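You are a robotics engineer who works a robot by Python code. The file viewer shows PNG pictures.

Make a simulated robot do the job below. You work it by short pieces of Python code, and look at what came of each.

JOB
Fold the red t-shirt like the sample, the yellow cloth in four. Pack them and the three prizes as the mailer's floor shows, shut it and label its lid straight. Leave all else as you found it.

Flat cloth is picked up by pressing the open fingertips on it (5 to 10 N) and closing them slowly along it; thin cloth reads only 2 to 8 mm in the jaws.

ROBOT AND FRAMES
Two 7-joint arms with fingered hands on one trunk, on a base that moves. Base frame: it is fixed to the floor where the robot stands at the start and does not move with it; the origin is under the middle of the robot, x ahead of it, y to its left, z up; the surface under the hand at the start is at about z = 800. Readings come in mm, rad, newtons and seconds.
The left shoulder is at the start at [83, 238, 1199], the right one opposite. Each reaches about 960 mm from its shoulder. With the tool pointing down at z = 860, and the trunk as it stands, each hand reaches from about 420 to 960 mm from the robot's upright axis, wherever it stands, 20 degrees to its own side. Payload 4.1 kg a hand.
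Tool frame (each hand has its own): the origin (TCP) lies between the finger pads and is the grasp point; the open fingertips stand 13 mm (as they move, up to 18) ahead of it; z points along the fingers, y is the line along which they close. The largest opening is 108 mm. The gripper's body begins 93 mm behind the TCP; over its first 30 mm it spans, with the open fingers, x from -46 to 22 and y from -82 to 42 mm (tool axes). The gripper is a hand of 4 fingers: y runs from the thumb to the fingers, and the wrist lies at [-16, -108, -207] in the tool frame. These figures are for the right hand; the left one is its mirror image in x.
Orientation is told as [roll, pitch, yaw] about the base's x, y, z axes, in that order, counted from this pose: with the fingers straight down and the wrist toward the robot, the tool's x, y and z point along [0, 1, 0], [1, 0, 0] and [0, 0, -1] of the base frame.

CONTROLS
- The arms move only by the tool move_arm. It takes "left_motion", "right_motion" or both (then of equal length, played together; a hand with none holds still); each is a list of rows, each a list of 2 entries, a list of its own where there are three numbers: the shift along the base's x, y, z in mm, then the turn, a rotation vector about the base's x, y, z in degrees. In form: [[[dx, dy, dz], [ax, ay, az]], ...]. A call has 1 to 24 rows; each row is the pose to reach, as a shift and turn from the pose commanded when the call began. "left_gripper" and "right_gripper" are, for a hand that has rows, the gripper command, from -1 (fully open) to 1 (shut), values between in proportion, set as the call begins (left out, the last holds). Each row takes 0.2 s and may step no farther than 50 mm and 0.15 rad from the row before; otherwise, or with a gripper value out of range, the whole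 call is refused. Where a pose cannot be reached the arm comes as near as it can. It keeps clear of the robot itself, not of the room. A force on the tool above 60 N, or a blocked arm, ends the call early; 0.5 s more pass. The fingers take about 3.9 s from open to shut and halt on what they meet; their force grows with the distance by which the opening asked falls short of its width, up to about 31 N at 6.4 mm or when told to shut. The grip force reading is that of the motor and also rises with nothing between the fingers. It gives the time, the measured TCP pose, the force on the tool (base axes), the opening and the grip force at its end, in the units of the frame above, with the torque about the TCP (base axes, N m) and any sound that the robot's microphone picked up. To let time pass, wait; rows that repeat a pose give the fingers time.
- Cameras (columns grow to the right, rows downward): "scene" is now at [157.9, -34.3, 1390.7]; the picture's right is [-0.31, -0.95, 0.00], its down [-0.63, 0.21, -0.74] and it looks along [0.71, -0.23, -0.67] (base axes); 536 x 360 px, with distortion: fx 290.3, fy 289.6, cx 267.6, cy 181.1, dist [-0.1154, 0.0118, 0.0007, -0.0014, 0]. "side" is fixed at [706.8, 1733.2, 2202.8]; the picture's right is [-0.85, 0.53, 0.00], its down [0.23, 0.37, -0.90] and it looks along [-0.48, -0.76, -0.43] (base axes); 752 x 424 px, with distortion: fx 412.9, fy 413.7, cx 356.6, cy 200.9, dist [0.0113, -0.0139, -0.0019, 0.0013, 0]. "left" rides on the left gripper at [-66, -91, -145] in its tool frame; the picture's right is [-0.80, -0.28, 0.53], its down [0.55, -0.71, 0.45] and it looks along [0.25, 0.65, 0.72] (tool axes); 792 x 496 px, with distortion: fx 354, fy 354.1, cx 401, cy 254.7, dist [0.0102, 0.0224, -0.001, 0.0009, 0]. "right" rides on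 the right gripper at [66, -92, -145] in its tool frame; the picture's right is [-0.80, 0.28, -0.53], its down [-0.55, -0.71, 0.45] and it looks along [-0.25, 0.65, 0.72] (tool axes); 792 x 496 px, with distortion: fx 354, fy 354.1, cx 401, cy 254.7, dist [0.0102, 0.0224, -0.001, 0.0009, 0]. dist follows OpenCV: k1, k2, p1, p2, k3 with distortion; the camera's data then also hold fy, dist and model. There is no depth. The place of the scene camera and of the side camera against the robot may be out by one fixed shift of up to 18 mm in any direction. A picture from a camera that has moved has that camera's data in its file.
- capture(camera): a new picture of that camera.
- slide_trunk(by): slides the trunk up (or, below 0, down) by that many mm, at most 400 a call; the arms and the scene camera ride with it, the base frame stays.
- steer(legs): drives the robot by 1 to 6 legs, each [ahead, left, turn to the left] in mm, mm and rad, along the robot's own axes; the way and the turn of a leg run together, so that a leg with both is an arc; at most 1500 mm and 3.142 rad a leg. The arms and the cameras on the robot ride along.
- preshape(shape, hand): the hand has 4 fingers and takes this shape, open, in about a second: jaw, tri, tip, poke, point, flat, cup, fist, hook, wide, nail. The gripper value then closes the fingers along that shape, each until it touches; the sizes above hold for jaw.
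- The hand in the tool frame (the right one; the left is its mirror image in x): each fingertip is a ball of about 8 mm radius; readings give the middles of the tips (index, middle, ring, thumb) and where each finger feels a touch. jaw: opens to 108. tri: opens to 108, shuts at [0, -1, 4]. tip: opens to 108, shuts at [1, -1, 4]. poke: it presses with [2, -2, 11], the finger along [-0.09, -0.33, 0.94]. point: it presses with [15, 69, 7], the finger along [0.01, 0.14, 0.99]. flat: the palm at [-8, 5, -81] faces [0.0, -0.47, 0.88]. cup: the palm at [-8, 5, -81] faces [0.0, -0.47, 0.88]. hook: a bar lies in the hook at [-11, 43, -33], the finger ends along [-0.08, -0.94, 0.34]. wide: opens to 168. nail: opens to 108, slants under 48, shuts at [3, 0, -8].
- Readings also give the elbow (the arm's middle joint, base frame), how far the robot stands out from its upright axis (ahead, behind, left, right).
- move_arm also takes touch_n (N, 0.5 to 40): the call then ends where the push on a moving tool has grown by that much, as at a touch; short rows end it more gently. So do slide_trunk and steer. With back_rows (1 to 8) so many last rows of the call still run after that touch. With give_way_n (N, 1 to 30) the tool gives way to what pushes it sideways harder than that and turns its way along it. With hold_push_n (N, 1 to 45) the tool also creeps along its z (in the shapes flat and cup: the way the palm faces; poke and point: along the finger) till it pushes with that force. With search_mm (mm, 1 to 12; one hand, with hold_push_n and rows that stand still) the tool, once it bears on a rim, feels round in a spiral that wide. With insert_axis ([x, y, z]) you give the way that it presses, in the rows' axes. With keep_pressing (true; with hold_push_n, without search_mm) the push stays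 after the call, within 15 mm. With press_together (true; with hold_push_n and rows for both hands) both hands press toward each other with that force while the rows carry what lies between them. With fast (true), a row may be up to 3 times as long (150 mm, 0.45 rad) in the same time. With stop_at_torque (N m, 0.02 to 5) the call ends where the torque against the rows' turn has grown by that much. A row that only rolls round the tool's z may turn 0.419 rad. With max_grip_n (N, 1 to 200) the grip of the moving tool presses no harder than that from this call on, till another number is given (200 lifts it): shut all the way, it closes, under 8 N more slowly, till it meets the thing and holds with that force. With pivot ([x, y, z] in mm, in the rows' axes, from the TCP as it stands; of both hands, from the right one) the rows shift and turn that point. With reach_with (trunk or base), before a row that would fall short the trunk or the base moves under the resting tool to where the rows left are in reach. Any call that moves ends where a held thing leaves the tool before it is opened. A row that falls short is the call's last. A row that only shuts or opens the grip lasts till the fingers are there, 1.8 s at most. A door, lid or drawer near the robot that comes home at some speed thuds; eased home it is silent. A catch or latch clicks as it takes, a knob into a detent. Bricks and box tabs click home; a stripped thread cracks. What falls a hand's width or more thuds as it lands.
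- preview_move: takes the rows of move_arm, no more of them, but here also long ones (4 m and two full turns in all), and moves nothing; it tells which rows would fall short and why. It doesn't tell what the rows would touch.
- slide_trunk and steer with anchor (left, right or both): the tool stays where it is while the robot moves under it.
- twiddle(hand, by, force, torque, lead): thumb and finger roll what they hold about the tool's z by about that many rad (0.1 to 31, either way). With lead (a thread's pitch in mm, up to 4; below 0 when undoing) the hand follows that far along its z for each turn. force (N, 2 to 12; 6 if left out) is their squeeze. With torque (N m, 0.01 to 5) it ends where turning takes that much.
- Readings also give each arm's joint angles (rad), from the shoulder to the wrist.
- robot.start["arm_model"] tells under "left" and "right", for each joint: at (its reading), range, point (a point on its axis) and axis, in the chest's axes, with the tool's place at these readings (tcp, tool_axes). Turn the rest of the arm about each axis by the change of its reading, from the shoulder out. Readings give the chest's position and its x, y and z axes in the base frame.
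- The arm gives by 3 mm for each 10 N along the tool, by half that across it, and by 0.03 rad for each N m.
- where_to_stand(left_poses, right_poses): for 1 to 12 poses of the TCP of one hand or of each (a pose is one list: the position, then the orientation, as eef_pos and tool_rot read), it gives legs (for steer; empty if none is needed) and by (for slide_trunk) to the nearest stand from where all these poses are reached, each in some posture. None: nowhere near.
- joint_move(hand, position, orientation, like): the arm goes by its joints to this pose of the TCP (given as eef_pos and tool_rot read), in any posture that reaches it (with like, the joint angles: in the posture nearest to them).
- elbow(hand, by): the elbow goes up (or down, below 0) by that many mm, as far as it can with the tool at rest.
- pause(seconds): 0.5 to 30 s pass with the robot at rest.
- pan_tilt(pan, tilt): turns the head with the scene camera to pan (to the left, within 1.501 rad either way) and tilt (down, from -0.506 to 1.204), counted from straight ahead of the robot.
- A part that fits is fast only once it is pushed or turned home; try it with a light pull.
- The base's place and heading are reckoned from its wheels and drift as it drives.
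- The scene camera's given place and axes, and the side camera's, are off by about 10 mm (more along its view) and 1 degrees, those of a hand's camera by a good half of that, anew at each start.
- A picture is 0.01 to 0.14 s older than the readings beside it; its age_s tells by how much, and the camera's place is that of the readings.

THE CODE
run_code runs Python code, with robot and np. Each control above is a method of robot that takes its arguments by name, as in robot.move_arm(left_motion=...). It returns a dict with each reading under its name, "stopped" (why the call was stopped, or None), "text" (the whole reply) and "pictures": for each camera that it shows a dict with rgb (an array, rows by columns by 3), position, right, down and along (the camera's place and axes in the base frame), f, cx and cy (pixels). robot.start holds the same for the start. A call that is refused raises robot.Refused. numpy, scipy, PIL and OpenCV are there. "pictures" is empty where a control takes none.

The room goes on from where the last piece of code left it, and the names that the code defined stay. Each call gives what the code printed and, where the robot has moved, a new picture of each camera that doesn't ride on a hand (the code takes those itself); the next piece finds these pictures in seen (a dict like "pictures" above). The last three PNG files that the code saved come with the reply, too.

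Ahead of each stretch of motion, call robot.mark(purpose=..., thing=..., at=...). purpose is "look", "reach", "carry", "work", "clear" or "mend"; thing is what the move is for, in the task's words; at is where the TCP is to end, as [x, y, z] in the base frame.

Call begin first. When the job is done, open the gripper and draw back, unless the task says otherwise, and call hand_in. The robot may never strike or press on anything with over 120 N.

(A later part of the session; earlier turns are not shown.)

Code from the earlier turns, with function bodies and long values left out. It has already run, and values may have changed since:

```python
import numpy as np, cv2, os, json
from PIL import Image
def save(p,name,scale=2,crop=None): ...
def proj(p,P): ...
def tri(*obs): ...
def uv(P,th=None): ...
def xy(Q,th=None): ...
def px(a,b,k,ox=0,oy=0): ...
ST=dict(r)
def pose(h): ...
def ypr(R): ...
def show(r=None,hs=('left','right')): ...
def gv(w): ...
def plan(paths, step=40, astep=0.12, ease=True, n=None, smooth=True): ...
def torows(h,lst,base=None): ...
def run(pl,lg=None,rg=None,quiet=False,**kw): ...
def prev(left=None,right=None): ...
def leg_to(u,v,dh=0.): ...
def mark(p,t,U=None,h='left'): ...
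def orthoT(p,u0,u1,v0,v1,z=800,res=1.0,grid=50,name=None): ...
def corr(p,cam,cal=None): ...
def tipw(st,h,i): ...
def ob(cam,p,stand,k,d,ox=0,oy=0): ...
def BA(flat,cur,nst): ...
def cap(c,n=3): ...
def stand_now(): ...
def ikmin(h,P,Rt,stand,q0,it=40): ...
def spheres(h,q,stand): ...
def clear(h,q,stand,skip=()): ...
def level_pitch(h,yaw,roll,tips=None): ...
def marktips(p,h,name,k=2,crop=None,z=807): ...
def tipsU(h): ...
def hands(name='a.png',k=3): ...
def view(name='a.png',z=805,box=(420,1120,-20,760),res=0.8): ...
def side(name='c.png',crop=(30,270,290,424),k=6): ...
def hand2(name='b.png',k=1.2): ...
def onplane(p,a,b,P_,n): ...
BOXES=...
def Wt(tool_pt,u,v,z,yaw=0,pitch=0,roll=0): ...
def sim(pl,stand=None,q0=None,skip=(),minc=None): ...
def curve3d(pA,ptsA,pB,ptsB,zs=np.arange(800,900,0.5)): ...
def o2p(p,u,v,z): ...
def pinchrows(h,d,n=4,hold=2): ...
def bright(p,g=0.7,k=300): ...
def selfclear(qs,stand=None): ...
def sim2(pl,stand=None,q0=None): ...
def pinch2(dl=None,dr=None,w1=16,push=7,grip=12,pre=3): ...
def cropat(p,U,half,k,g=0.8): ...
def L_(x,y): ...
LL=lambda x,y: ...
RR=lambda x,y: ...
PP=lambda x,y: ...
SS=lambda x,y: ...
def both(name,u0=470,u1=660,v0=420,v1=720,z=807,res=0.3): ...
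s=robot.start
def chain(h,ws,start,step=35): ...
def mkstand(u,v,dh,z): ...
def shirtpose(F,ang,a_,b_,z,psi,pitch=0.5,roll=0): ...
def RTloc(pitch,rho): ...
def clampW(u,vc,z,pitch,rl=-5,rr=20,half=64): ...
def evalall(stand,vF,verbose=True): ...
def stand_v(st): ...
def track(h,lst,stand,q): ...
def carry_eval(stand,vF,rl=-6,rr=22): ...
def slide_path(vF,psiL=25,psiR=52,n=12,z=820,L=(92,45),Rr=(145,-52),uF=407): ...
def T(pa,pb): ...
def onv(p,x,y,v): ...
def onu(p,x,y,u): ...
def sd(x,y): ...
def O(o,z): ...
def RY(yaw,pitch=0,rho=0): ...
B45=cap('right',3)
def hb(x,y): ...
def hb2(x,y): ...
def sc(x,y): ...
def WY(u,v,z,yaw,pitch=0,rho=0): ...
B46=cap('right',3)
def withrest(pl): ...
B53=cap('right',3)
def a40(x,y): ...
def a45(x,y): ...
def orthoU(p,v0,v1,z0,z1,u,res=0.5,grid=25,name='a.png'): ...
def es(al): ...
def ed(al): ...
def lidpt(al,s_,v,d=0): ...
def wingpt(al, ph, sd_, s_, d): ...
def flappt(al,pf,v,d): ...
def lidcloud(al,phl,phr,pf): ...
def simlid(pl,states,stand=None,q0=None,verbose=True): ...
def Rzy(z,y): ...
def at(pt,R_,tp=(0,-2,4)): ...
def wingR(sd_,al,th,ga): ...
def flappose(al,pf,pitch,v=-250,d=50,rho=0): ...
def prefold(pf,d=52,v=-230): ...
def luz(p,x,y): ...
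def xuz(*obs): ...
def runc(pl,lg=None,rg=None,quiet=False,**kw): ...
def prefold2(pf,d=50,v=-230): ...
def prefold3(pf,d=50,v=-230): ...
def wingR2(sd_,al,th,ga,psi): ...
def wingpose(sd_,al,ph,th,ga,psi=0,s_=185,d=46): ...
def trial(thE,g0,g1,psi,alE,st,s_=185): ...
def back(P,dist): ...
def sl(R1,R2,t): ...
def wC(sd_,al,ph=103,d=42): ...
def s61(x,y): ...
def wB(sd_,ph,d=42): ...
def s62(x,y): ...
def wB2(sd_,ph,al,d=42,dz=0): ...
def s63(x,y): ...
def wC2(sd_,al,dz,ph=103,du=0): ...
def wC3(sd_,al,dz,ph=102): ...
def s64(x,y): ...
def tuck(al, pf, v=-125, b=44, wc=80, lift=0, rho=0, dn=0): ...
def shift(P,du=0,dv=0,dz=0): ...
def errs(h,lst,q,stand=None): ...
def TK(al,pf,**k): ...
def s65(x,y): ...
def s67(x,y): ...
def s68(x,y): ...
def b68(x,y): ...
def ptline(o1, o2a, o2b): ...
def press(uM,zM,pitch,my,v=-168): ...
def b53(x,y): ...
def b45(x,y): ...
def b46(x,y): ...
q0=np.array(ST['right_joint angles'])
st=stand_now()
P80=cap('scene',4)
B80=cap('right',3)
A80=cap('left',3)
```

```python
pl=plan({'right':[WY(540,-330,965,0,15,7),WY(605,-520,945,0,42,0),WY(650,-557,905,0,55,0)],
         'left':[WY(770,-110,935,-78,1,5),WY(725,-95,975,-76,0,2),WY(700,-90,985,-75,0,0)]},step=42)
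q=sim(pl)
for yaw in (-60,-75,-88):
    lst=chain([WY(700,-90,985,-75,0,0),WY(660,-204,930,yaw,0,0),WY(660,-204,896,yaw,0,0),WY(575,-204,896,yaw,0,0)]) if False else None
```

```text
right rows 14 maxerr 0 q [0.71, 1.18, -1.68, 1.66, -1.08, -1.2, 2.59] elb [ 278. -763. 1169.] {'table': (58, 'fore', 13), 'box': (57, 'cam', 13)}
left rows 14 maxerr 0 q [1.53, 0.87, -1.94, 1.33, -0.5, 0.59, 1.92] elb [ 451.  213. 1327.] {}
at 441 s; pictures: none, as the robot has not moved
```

```python
sim2(pl)
for yaw in (-60,-75,-88):
    lst=chain('left',[WY(660,-204,930,yaw,0,0),WY(660,-204,896,yaw,0,0),WY(575,-204,896,yaw,0,0)],pl['left'][-1])
    print(yaw,errs('left',lst,q['left']))
mark('reach','label',[650,-557,905])
r=run(pl,lg=gv(30),rg=gv(34))
print(tipsU('right'),tipsU('left'))
B81=cap('right',4); save(B81,'a.png',1.6)
```

```text
self (172, 'cam', 'hand', 0)
-60 ([0, 0, 0, 0, 0, 0, 0, 0], array([ 1.7,  0.6, -2.4,  1.8, -0.5, -0.2,  2.4]))
-75 ([0, 0, 0, 0, 0, 0, 0, 0], array([ 1.6,  0.7, -2.1,  1.6, -0.7,  0.1,  2.2]))
-88 ([0, 0, 0, 0, 0, 0, 0, 0], array([ 1.5,  0.7, -2. ,  1.5, -0.7,  0.3,  2. ]))
t 444.5 stopped: None | base [  22. -202.] -0.002 chest z 1277.5
  right uvz [ 648.9 -558.2  905.2] ypr [ 0.1 55.1  0. ] F [-0.1  0.5 -0.5] w 33.6 g 0.0 elb [ 313. -753. 1199.] q [0.92, 1.16, -1.98, 1.68, -0.99, -1.35, 2.67]
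  left uvz [699.6 -91.1 986.2] ypr [-75.1  -0.1   0.4] F [0.3 0.3 0.3] w 31.0 g 0.0 elb [ 449.  205. 1351.] q [1.61, 0.87, -2.07, 1.39, -0.35, 0.53, 1.81]
    left joints allow a turn about the tool's z of : [5.411, -0.698]
    right joints allow a turn about the tool's z of : [3.665, -2.443]
[[666.3, -549.2, 923.0], [666.2, -568.4, 923.9], [664.8, -585.1, 925.3], [637.3, -560.1, 882.6]] [[697.2, -114.4, 982.2], [714.3, -111.0, 982.1], [732.6, -105.9, 984.3], [695.0, -68.8, 982.5]]
at 444 s; pictures: scene, side, a.png
```

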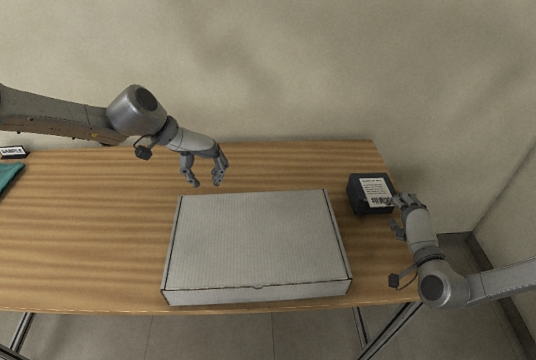

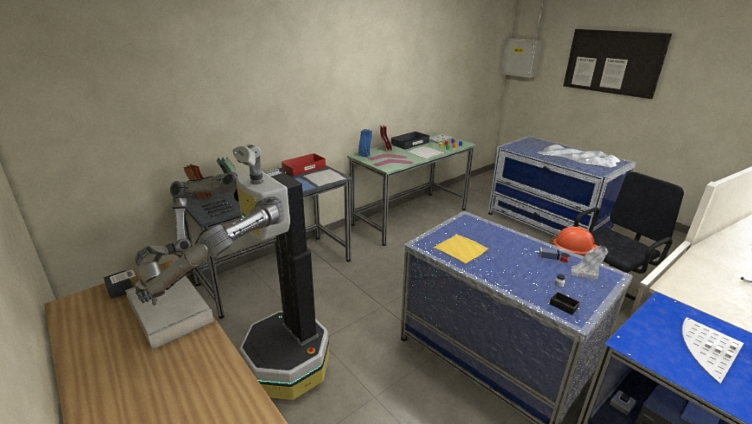

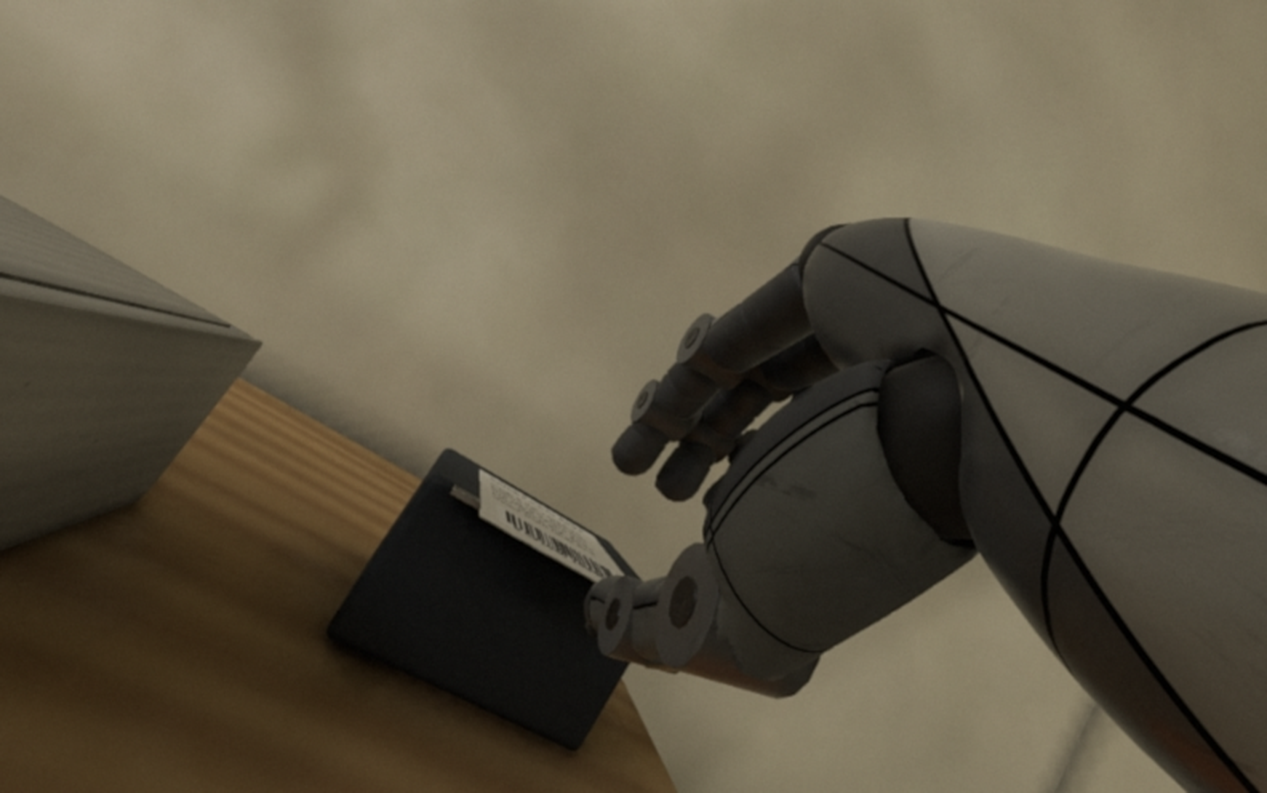

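```python
def overlay(p,pts,name,crop,k,g=0.6,kk=1.3):
    a=(np.clip((p['rgb']/255.)**g*kk,0,1)*255).astype(np.uint8)
    x0,y0,x1,y1=crop
    im=Image.fromarray(a[y0:y1,x0:x1]).resize(((x1-x0)*k,(y1-y0)*k),Image.LANCZOS)
    from PIL import ImageDraw
    d=ImageDraw.Draw(im)
    for U in pts:
        x,y=proj(p,xy(list(U)))[0]; X=(x-x0+0.5)*k-0.5; Y=(y-y0+0.5)*k-0.5
        d.ellipse([X-3,Y-3,X+3,Y+3],outline=(255,0,0))
    im.save(name)
LAB=[(693.2,-521.5,877),(694.6,-597.8,877),(809.6,-520.9,877),(810,-598.1,877)]
overlay(B81,LAB+tipsU('right'),'a.png',(200,240,450,480),5)
P81=cap('scene',4); overlay(P81,LAB+tipsU('right'),'b.png',(335,160,435,250),12,0.8,1.1)
A81=cap('left',3); save(A81,'c.png',1.6)
```

```text
at 444 s; pictures: a.png, b.png, c.png
```

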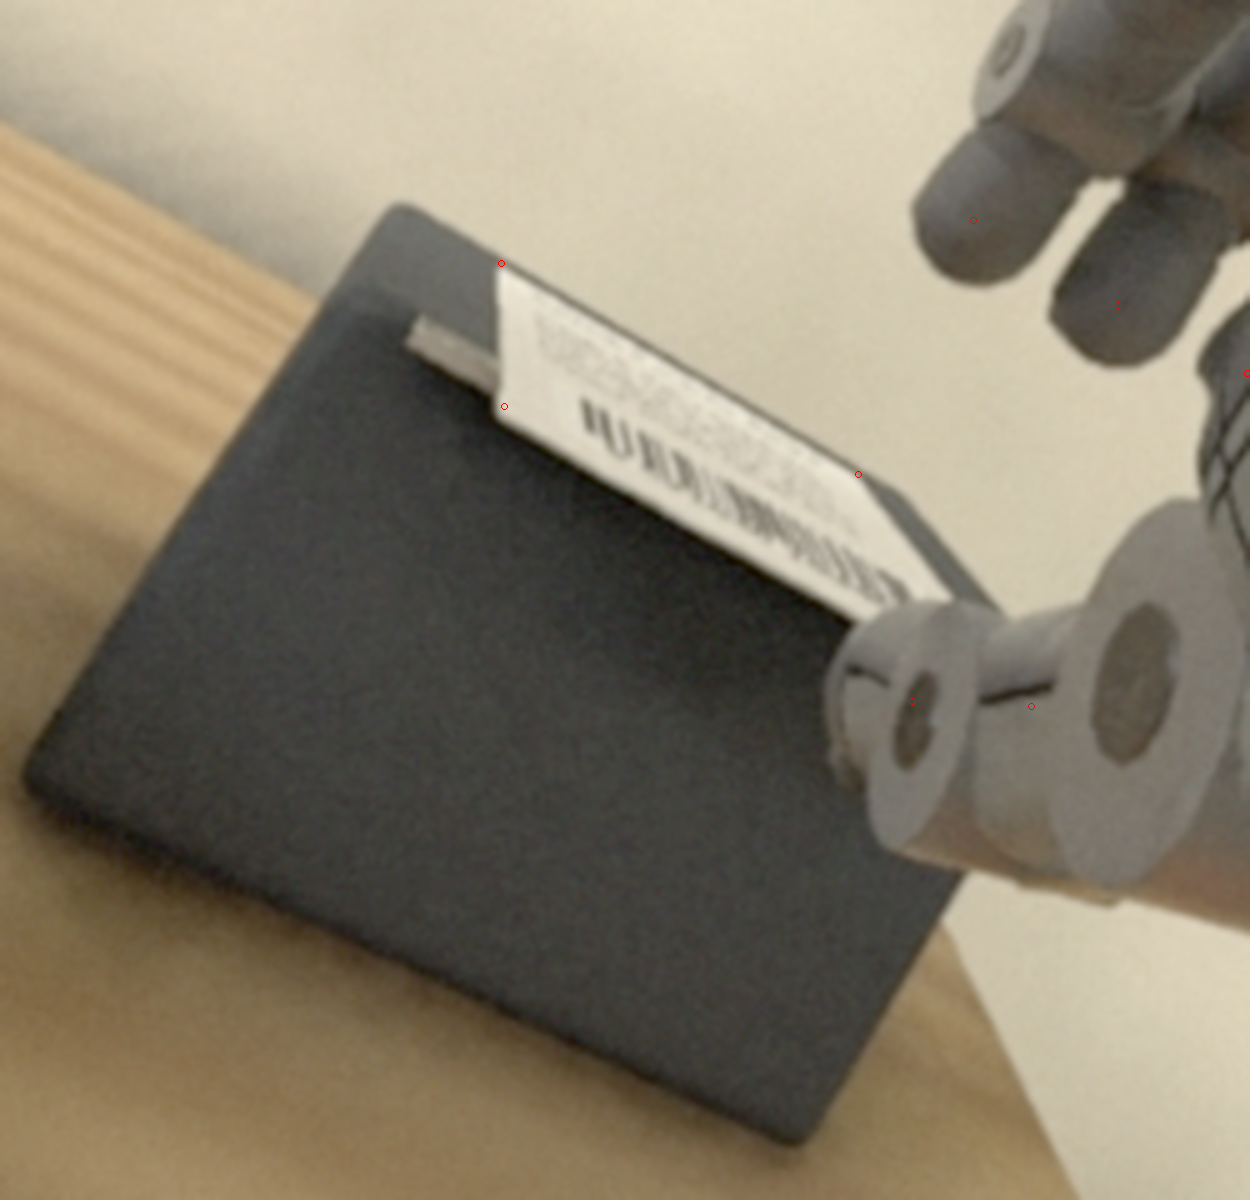

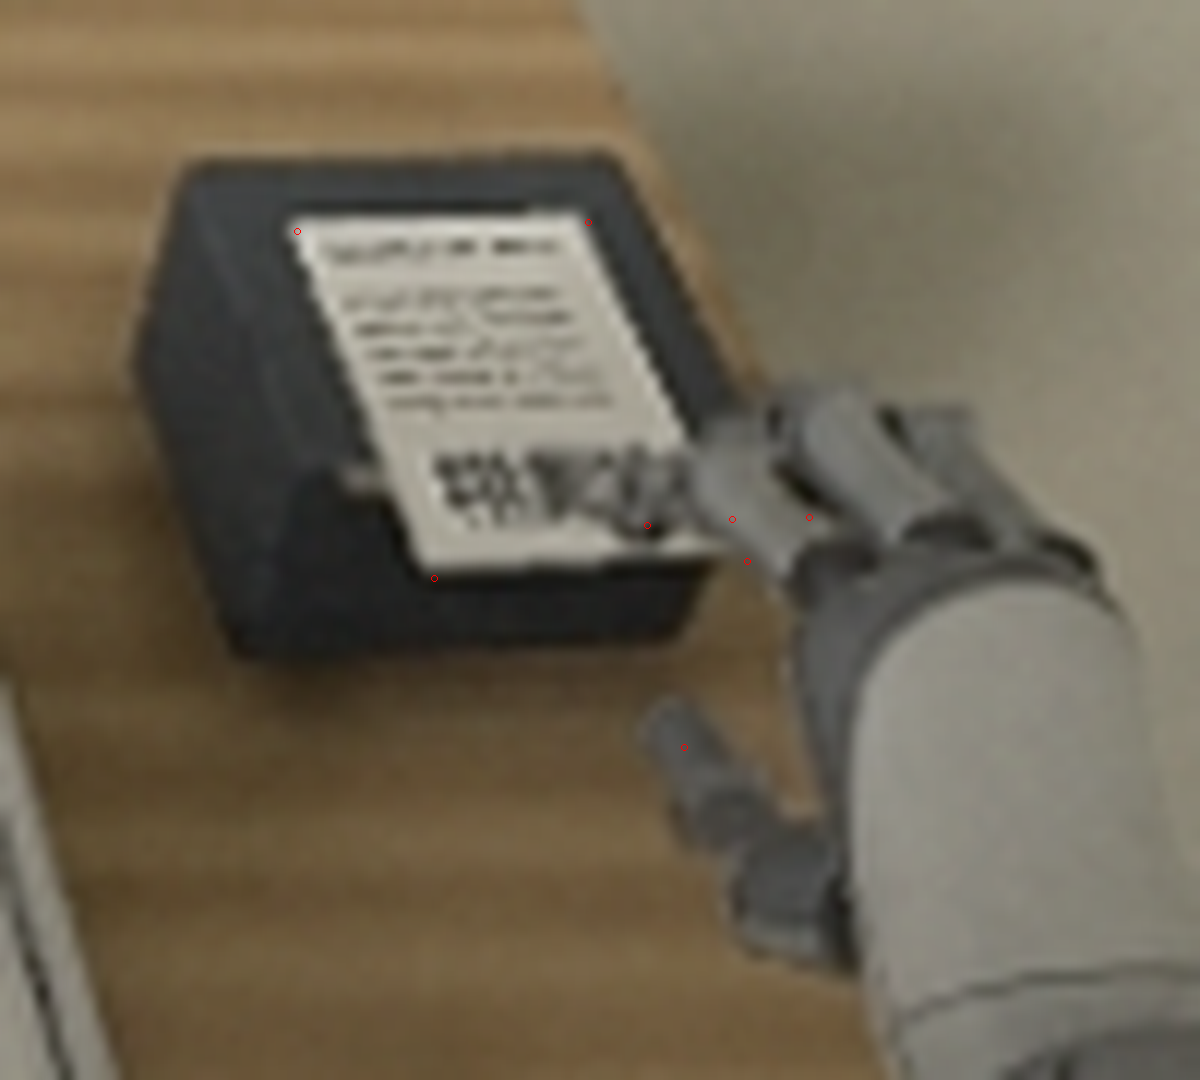

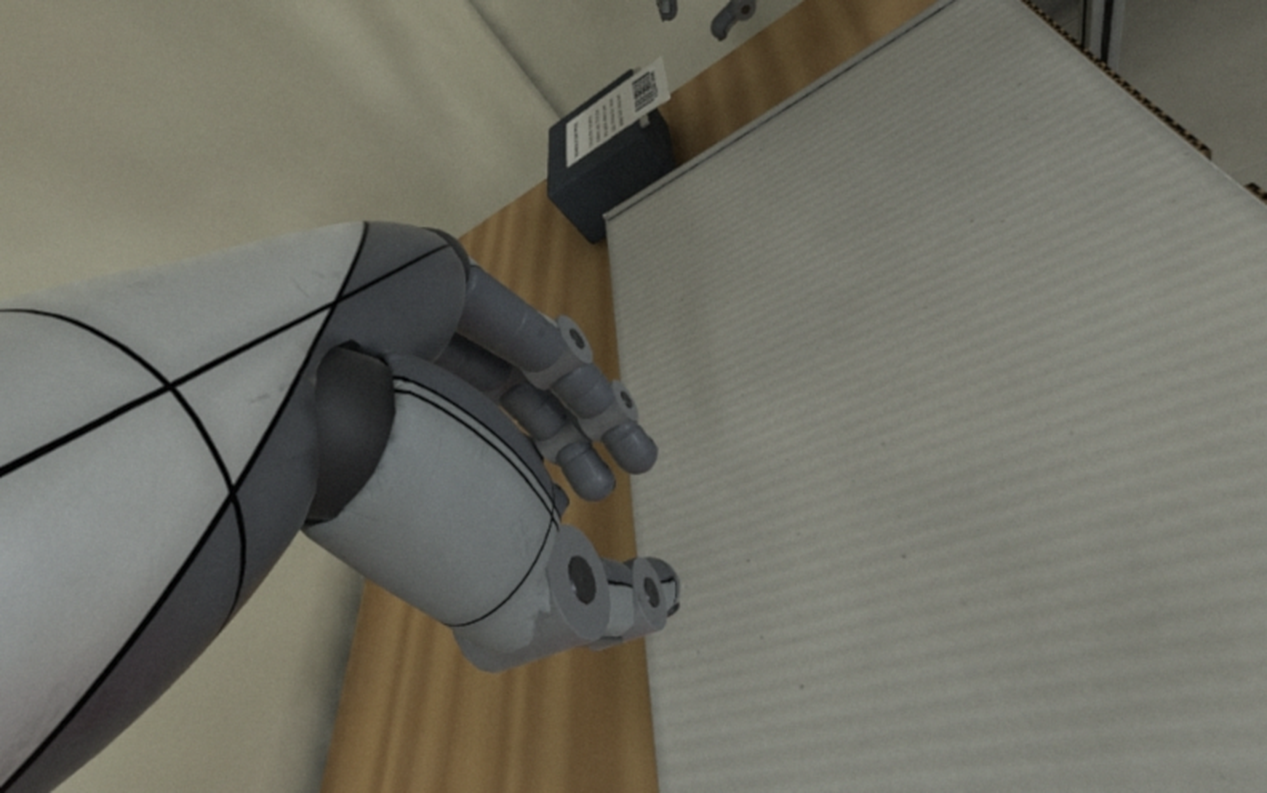

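```python
overlay(A81,LAB+tipsU('right'),'a.png',(335,0,485,125),9,0.7,1.2)
```

```text
at 444 s; pictures: a.png
```

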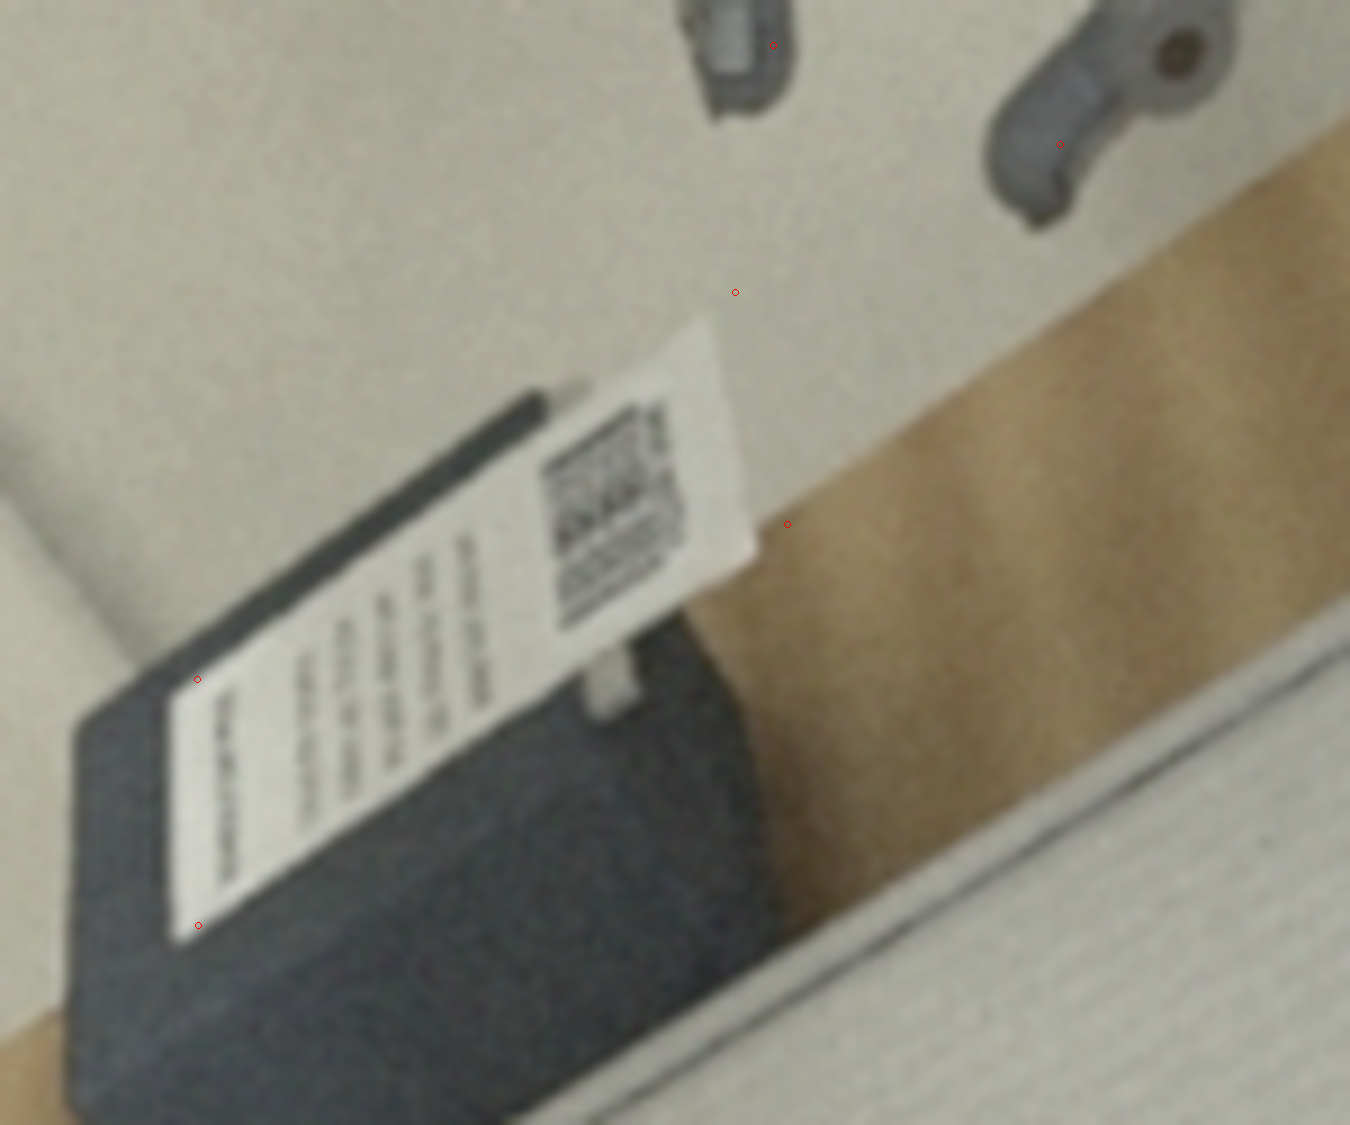

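```python
CMD={h:pose(h) for h in ('left','right')}
CMD['right']=WY(650,-557,905,0,55,0); CMD['left']=WY(700,-90,985,-75,0,0)
pl=plan({'right':[WY(678,-558,885,0,55,0),WY(707,-558,880.5,0,55,0)]},step=14)
sim(pl,skip=('printer',))
mark('reach','label',[707,-558,880.5])
r=runc(pl)
print(tipsU('right'))
B82=cap('right',4); A82=cap('left',4)
overlay(B82,LAB+tipsU('right'),'a.png',(250,220,480,440),5)
overlay(A82,LAB+tipsU('right'),'b.png',(335,0,485,125),8,0.7,1.2)
```

```text
right rows 6 maxerr 0 q [0.8, 1.07, -1.75, 1.44, -1.04, -1.15, 2.7] elb [ 317. -734. 1156.] {'table': (36, 'fore', 4), 'box': (53, 'cam', 2)}
t 446.3 stopped: None | base [  22. -202.] -0.002 chest z 1277.0
  right uvz [ 706.4 -559.1  880.5] ypr [ 0.1 55.  -0.1] F [ 0.6 -0.9  0.9] w 33.6 g 0.1 elb [ 339. -726. 1179.] q [0.93, 1.06, -1.96, 1.47, -0.96, -1.25, 2.75]
    right joints allow a turn about the tool's z of : [5.061, -2.618]
[[723.8, -550.1, 898.2], [723.7, -569.3, 899.1], [722.3, -586.0, 900.6], [694.7, -561.0, 857.9]]
at 446 s; pictures: scene, side, a.png, b.png
```

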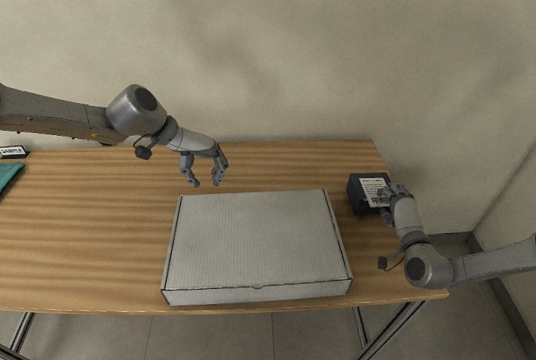

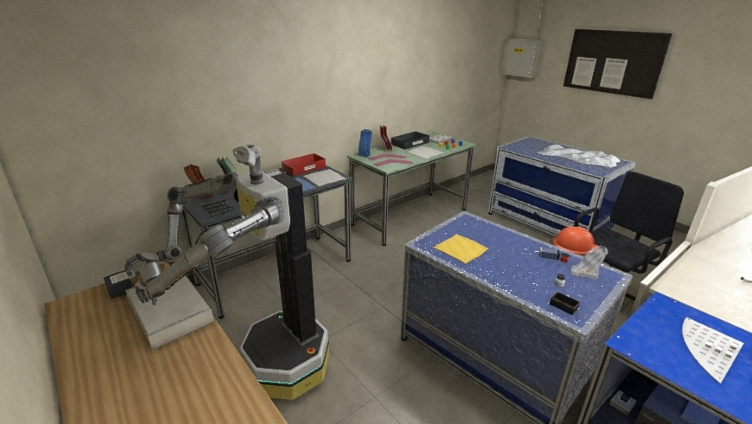

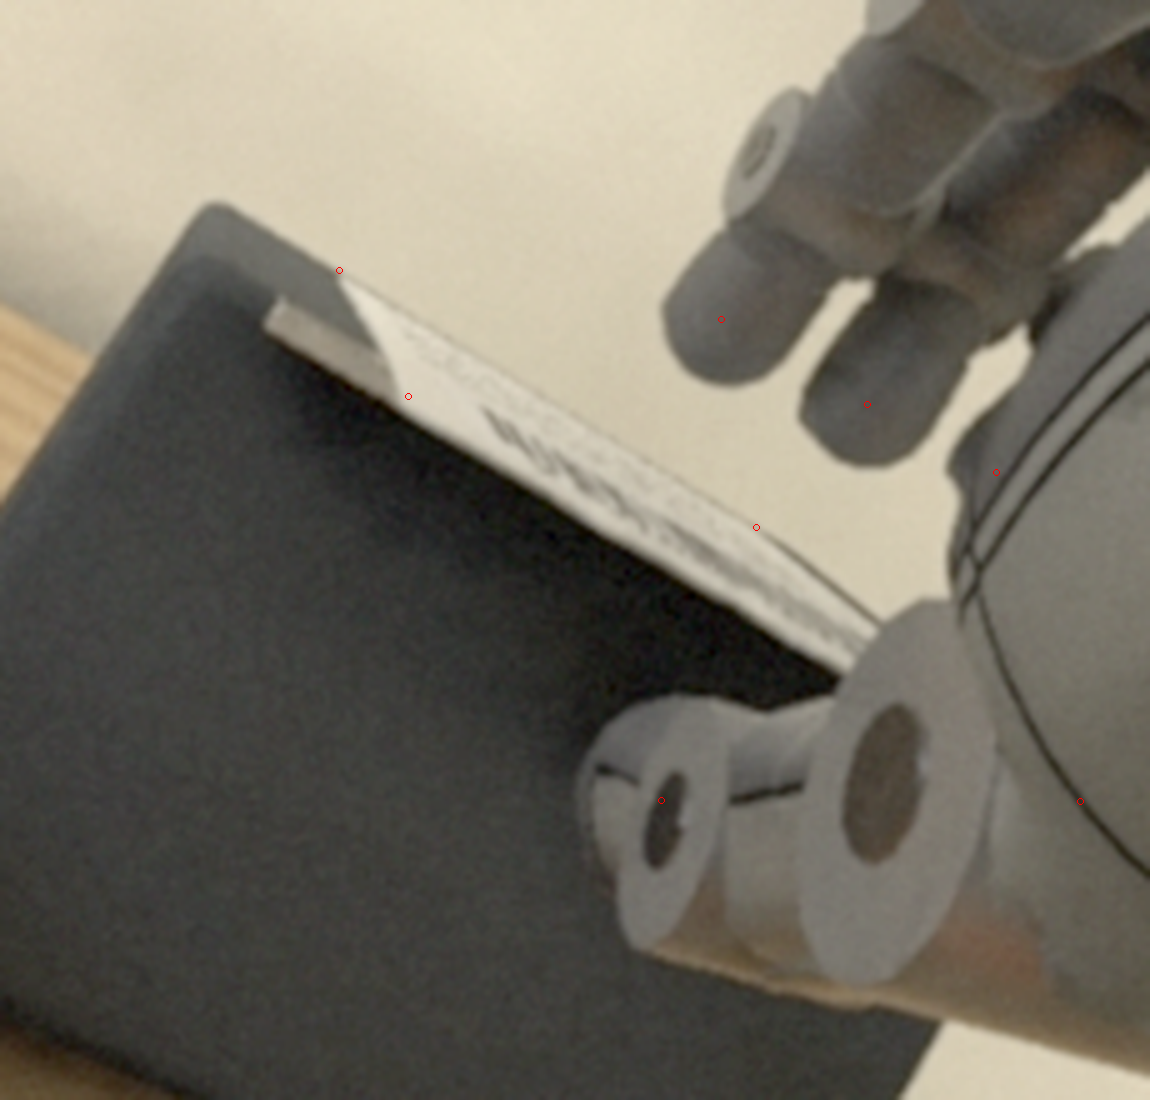

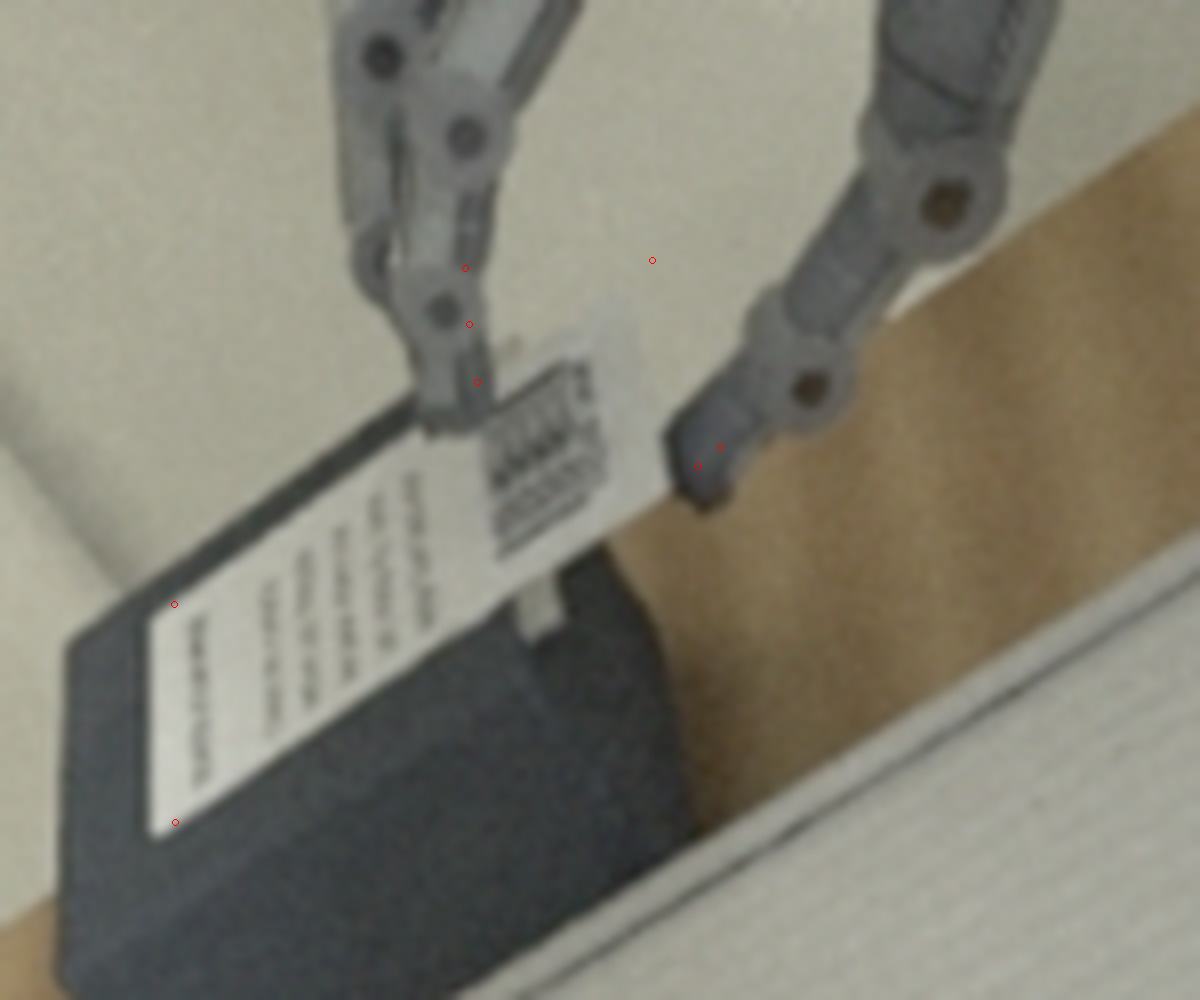

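```python
mark('work','label',[707,-558,880.5])
r=runc({'right':[CMD['right']]},rg=1,max_grip_n=14)
print(tipsU('right')); print(r['right_fingertips']); print(r['text'][:600])
B83=cap('right',4); A83=cap('left',4)
overlay(B83,LAB+tipsU('right'),'a.png',(250,220,480,440),5)
overlay(A83,[],'b.png',(335,0,485,125),8,0.7,1.2)
```

```text
t 448.6 stopped: None | base [  22. -202.] -0.002 chest z 1277.0
  right uvz [ 706.3 -559.4  882.7] ypr [ 0.3 55.3 -0.4] F [ 0.2 -1.1  5.2] w 0.2 g 13.5 elb [ 339. -727. 1179.] q [0.94, 1.06, -1.96, 1.47, -0.96, -1.26, 2.75]
    left_mean force : [-0.07, 1.13, 0.96]
    right_mean force : [0.11, -1.09, 2.33]
    right_touch : [[8.1, 1.9, 6.6], [-8.4, 1.8, 8.7], [-28.3, -1.2, 3.4], [1.0, -3.9, -2.8]]
    right joints allow a turn about the tool's z of : [5.061, -2.618]
[[714.0, -550.1, 884.8], [713.6, -568.3, 885.9], [708.7, -587.5, 886.0], [703.9, -558.2, 874.5]]
[[9.3, 6.1, 5.1], [-8.9, 6.8, 4.2], [-28.1, 4.0, 0.2], [1.2, -8.1, 2.7]]
t: 448.6
left_eef_pos: [704.8, -20.5, 986.2]
left_tool_rot: [0.005, 0.002, -1.211]
left_contact_force: [-0.5, 0.9, 1.5]
left_mean force: [-0.07, 1.13, 0.96]
left_torque: [-0.09, -0.14, -0.03]
left_gripper_width: 31.0
left_grasp_force: 0.1
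left_shape: jaw
left_fingertips: [[-8.3, 21.9, 3.9], [9.1, 23.0, 4.1], [28.1, 22.8, 2.1], [1.3, -22.7, 3.8]]
left_joint angles: [1.606, 0.874, -2.068, 1.384, -0.347, 0.534, 1.81]
left_elbow: [427.0, 249.0, 1350.0]
right_eef_pos: [758.6, -486.1, 882.7]
right_tool_rot: [-0.007, -0.965, 0.105]
right_contact_force: [0.3, -1.1, 5.2]
right_mean force: [0.11, -1.09,
at 449 s; pictures: scene, side, a.png, b.png
```

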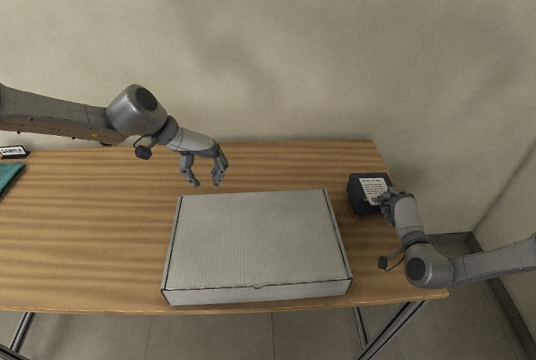

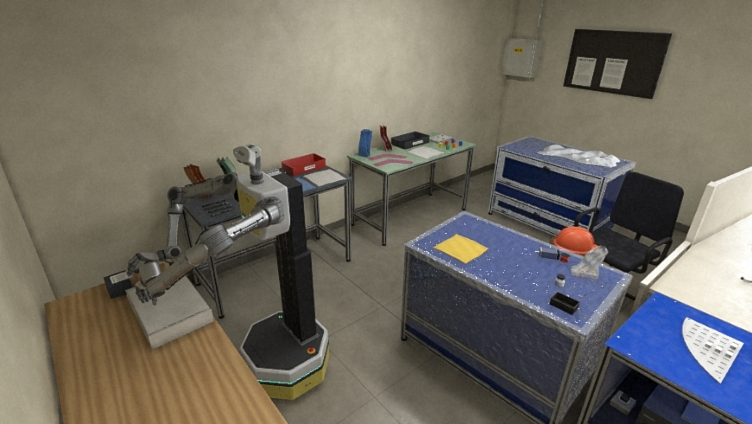

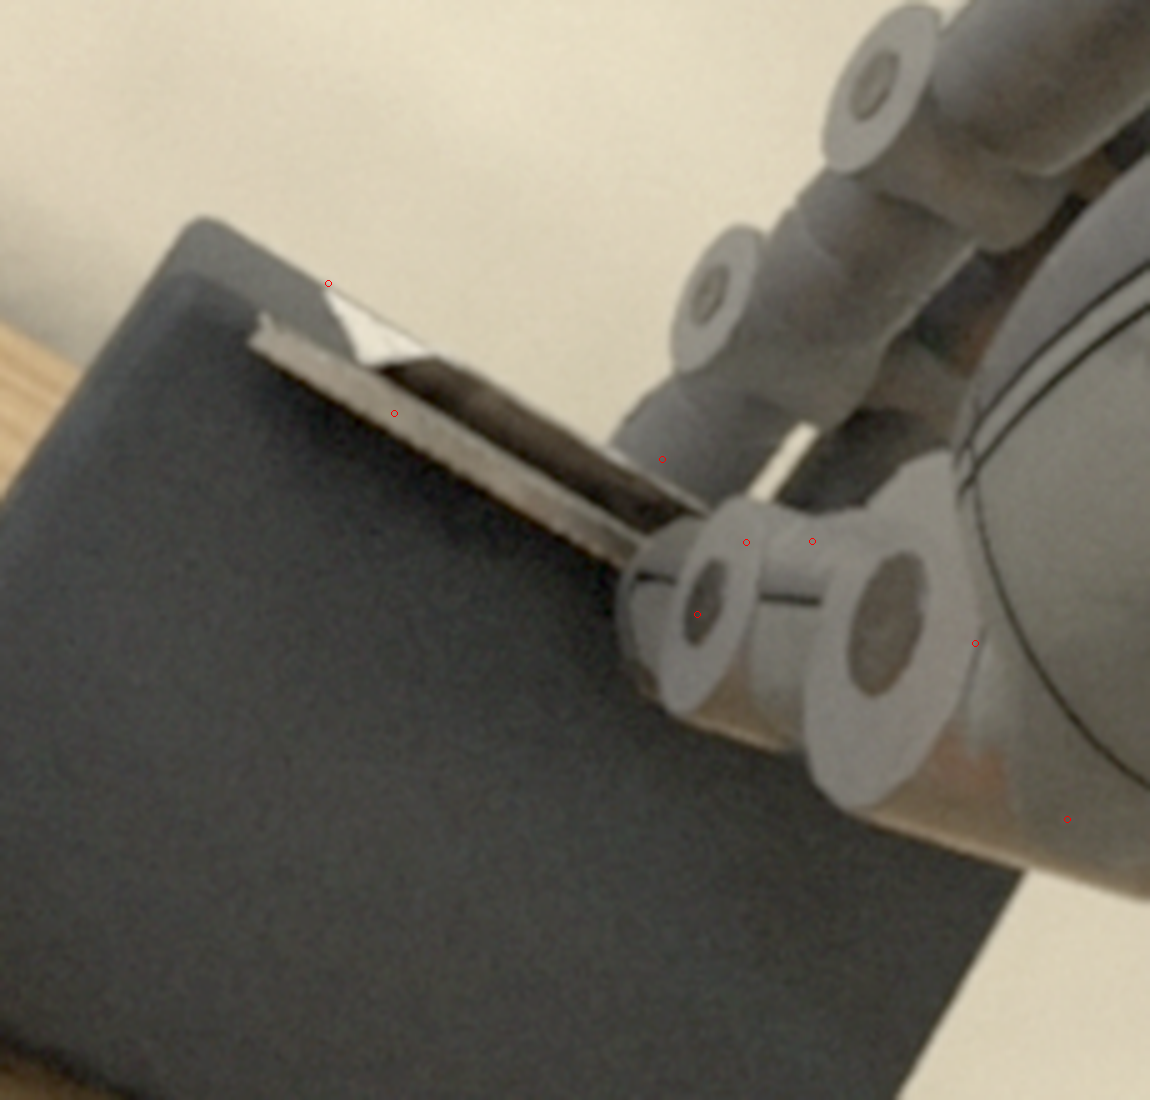

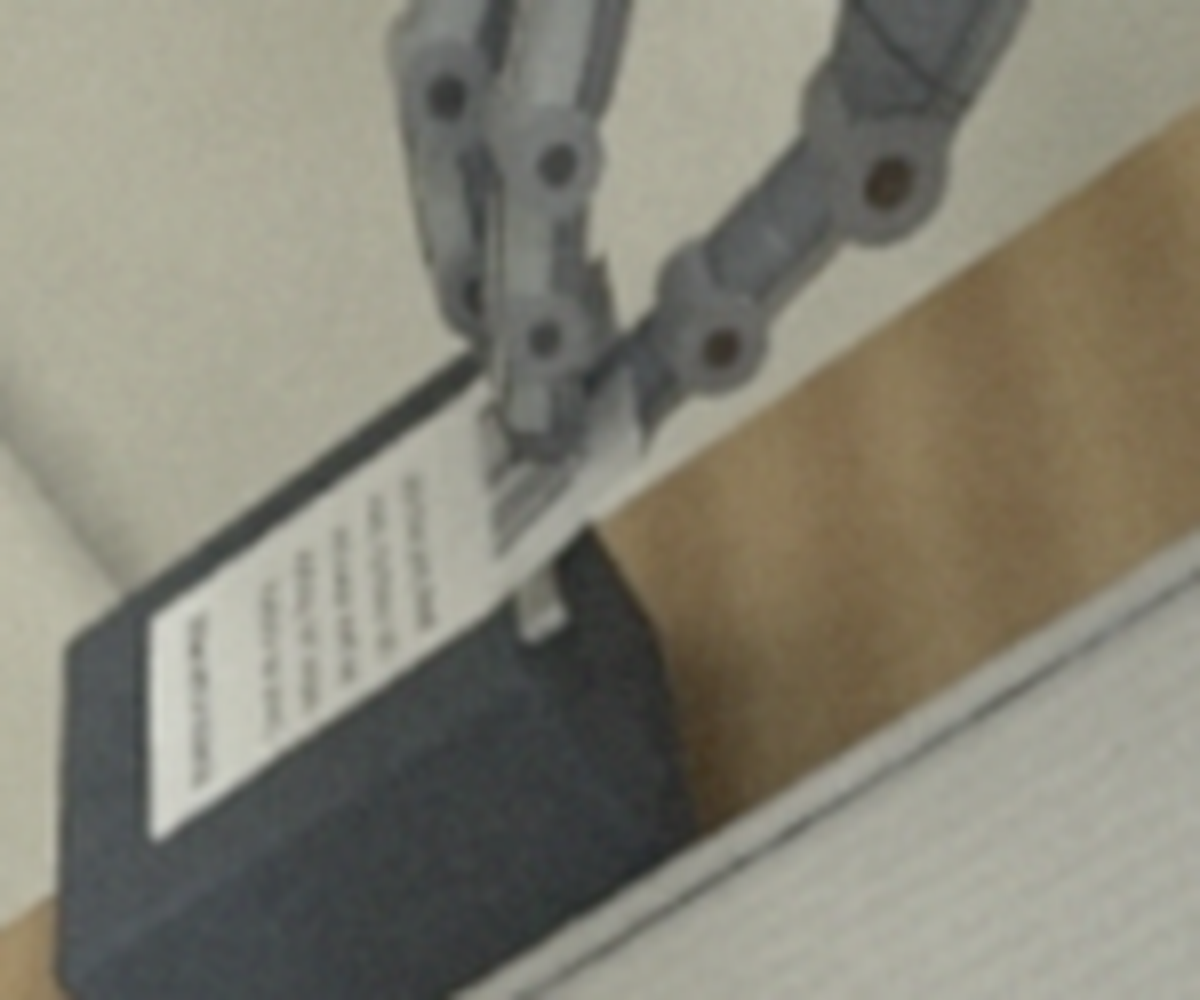

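```python
TP=(0,-1,4)
def peel(h): return at([709.5+0.52*h,-558,877.5+h],RY(0,55-min(h,70)/70*17,0),TP)
print(uv(peel(0)[0]))
rows=[peel(h) for h in (4,9,15,22,29,35)]
sim({'right':rows+[peel(h) for h in (50,65,80,95)]},skip=('printer',))
mark('work','label',list(uv(rows[-1][0])))
r=runc({'right':rows})
print(tipsU('right')); print(r['right_fingertips'])
B84=cap('right',4); A84=cap('left',4)
overlay(B84,[],'a.png',(220,220,480,460),4)
overlay(A84,[],'b.png',(335,0,485,125),8,0.7,1.2)
```

```text
[ 706.8 -558.   880.6]
right rows 10 maxerr 0 q [1.01, 1.24, -1.66, 1.66, -0.58, -0.75, 2.33] elb [ 321. -756. 1243.] {'table': (46, 'fore', 0), 'box': (54, 'cam', 0)}
t 450.3 stopped: None | base [  22. -202.] -0.002 chest z 1275.2
  right uvz [ 725.7 -558.6  915.7] ypr [ 0.1 46.3 -0. ] F [ 0.9 -1.4  0.3] w 0.0 g 14.3 elb [ 342. -740. 1228.] q [1.06, 1.15, -1.97, 1.6, -0.82, -1.06, 2.66]
    right_touch : [[8.7, 0.0, 2.0], [-9.8, 0.8, 1.7], None, [2.3, -1.4, 3.2]]
    right joints allow a turn about the tool's z of : [4.712, -2.094]
[[732.0, -549.4, 915.8], [733.0, -568.7, 918.5], [724.5, -586.6, 916.7], [723.4, -558.0, 910.2]]
[[9.2, 4.5, 4.5], [-10.1, 7.1, 3.4], [-28.0, -0.1, -1.5], [0.6, -5.5, 2.2]]
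at 450 s; pictures: scene, side, a.png, b.png
```

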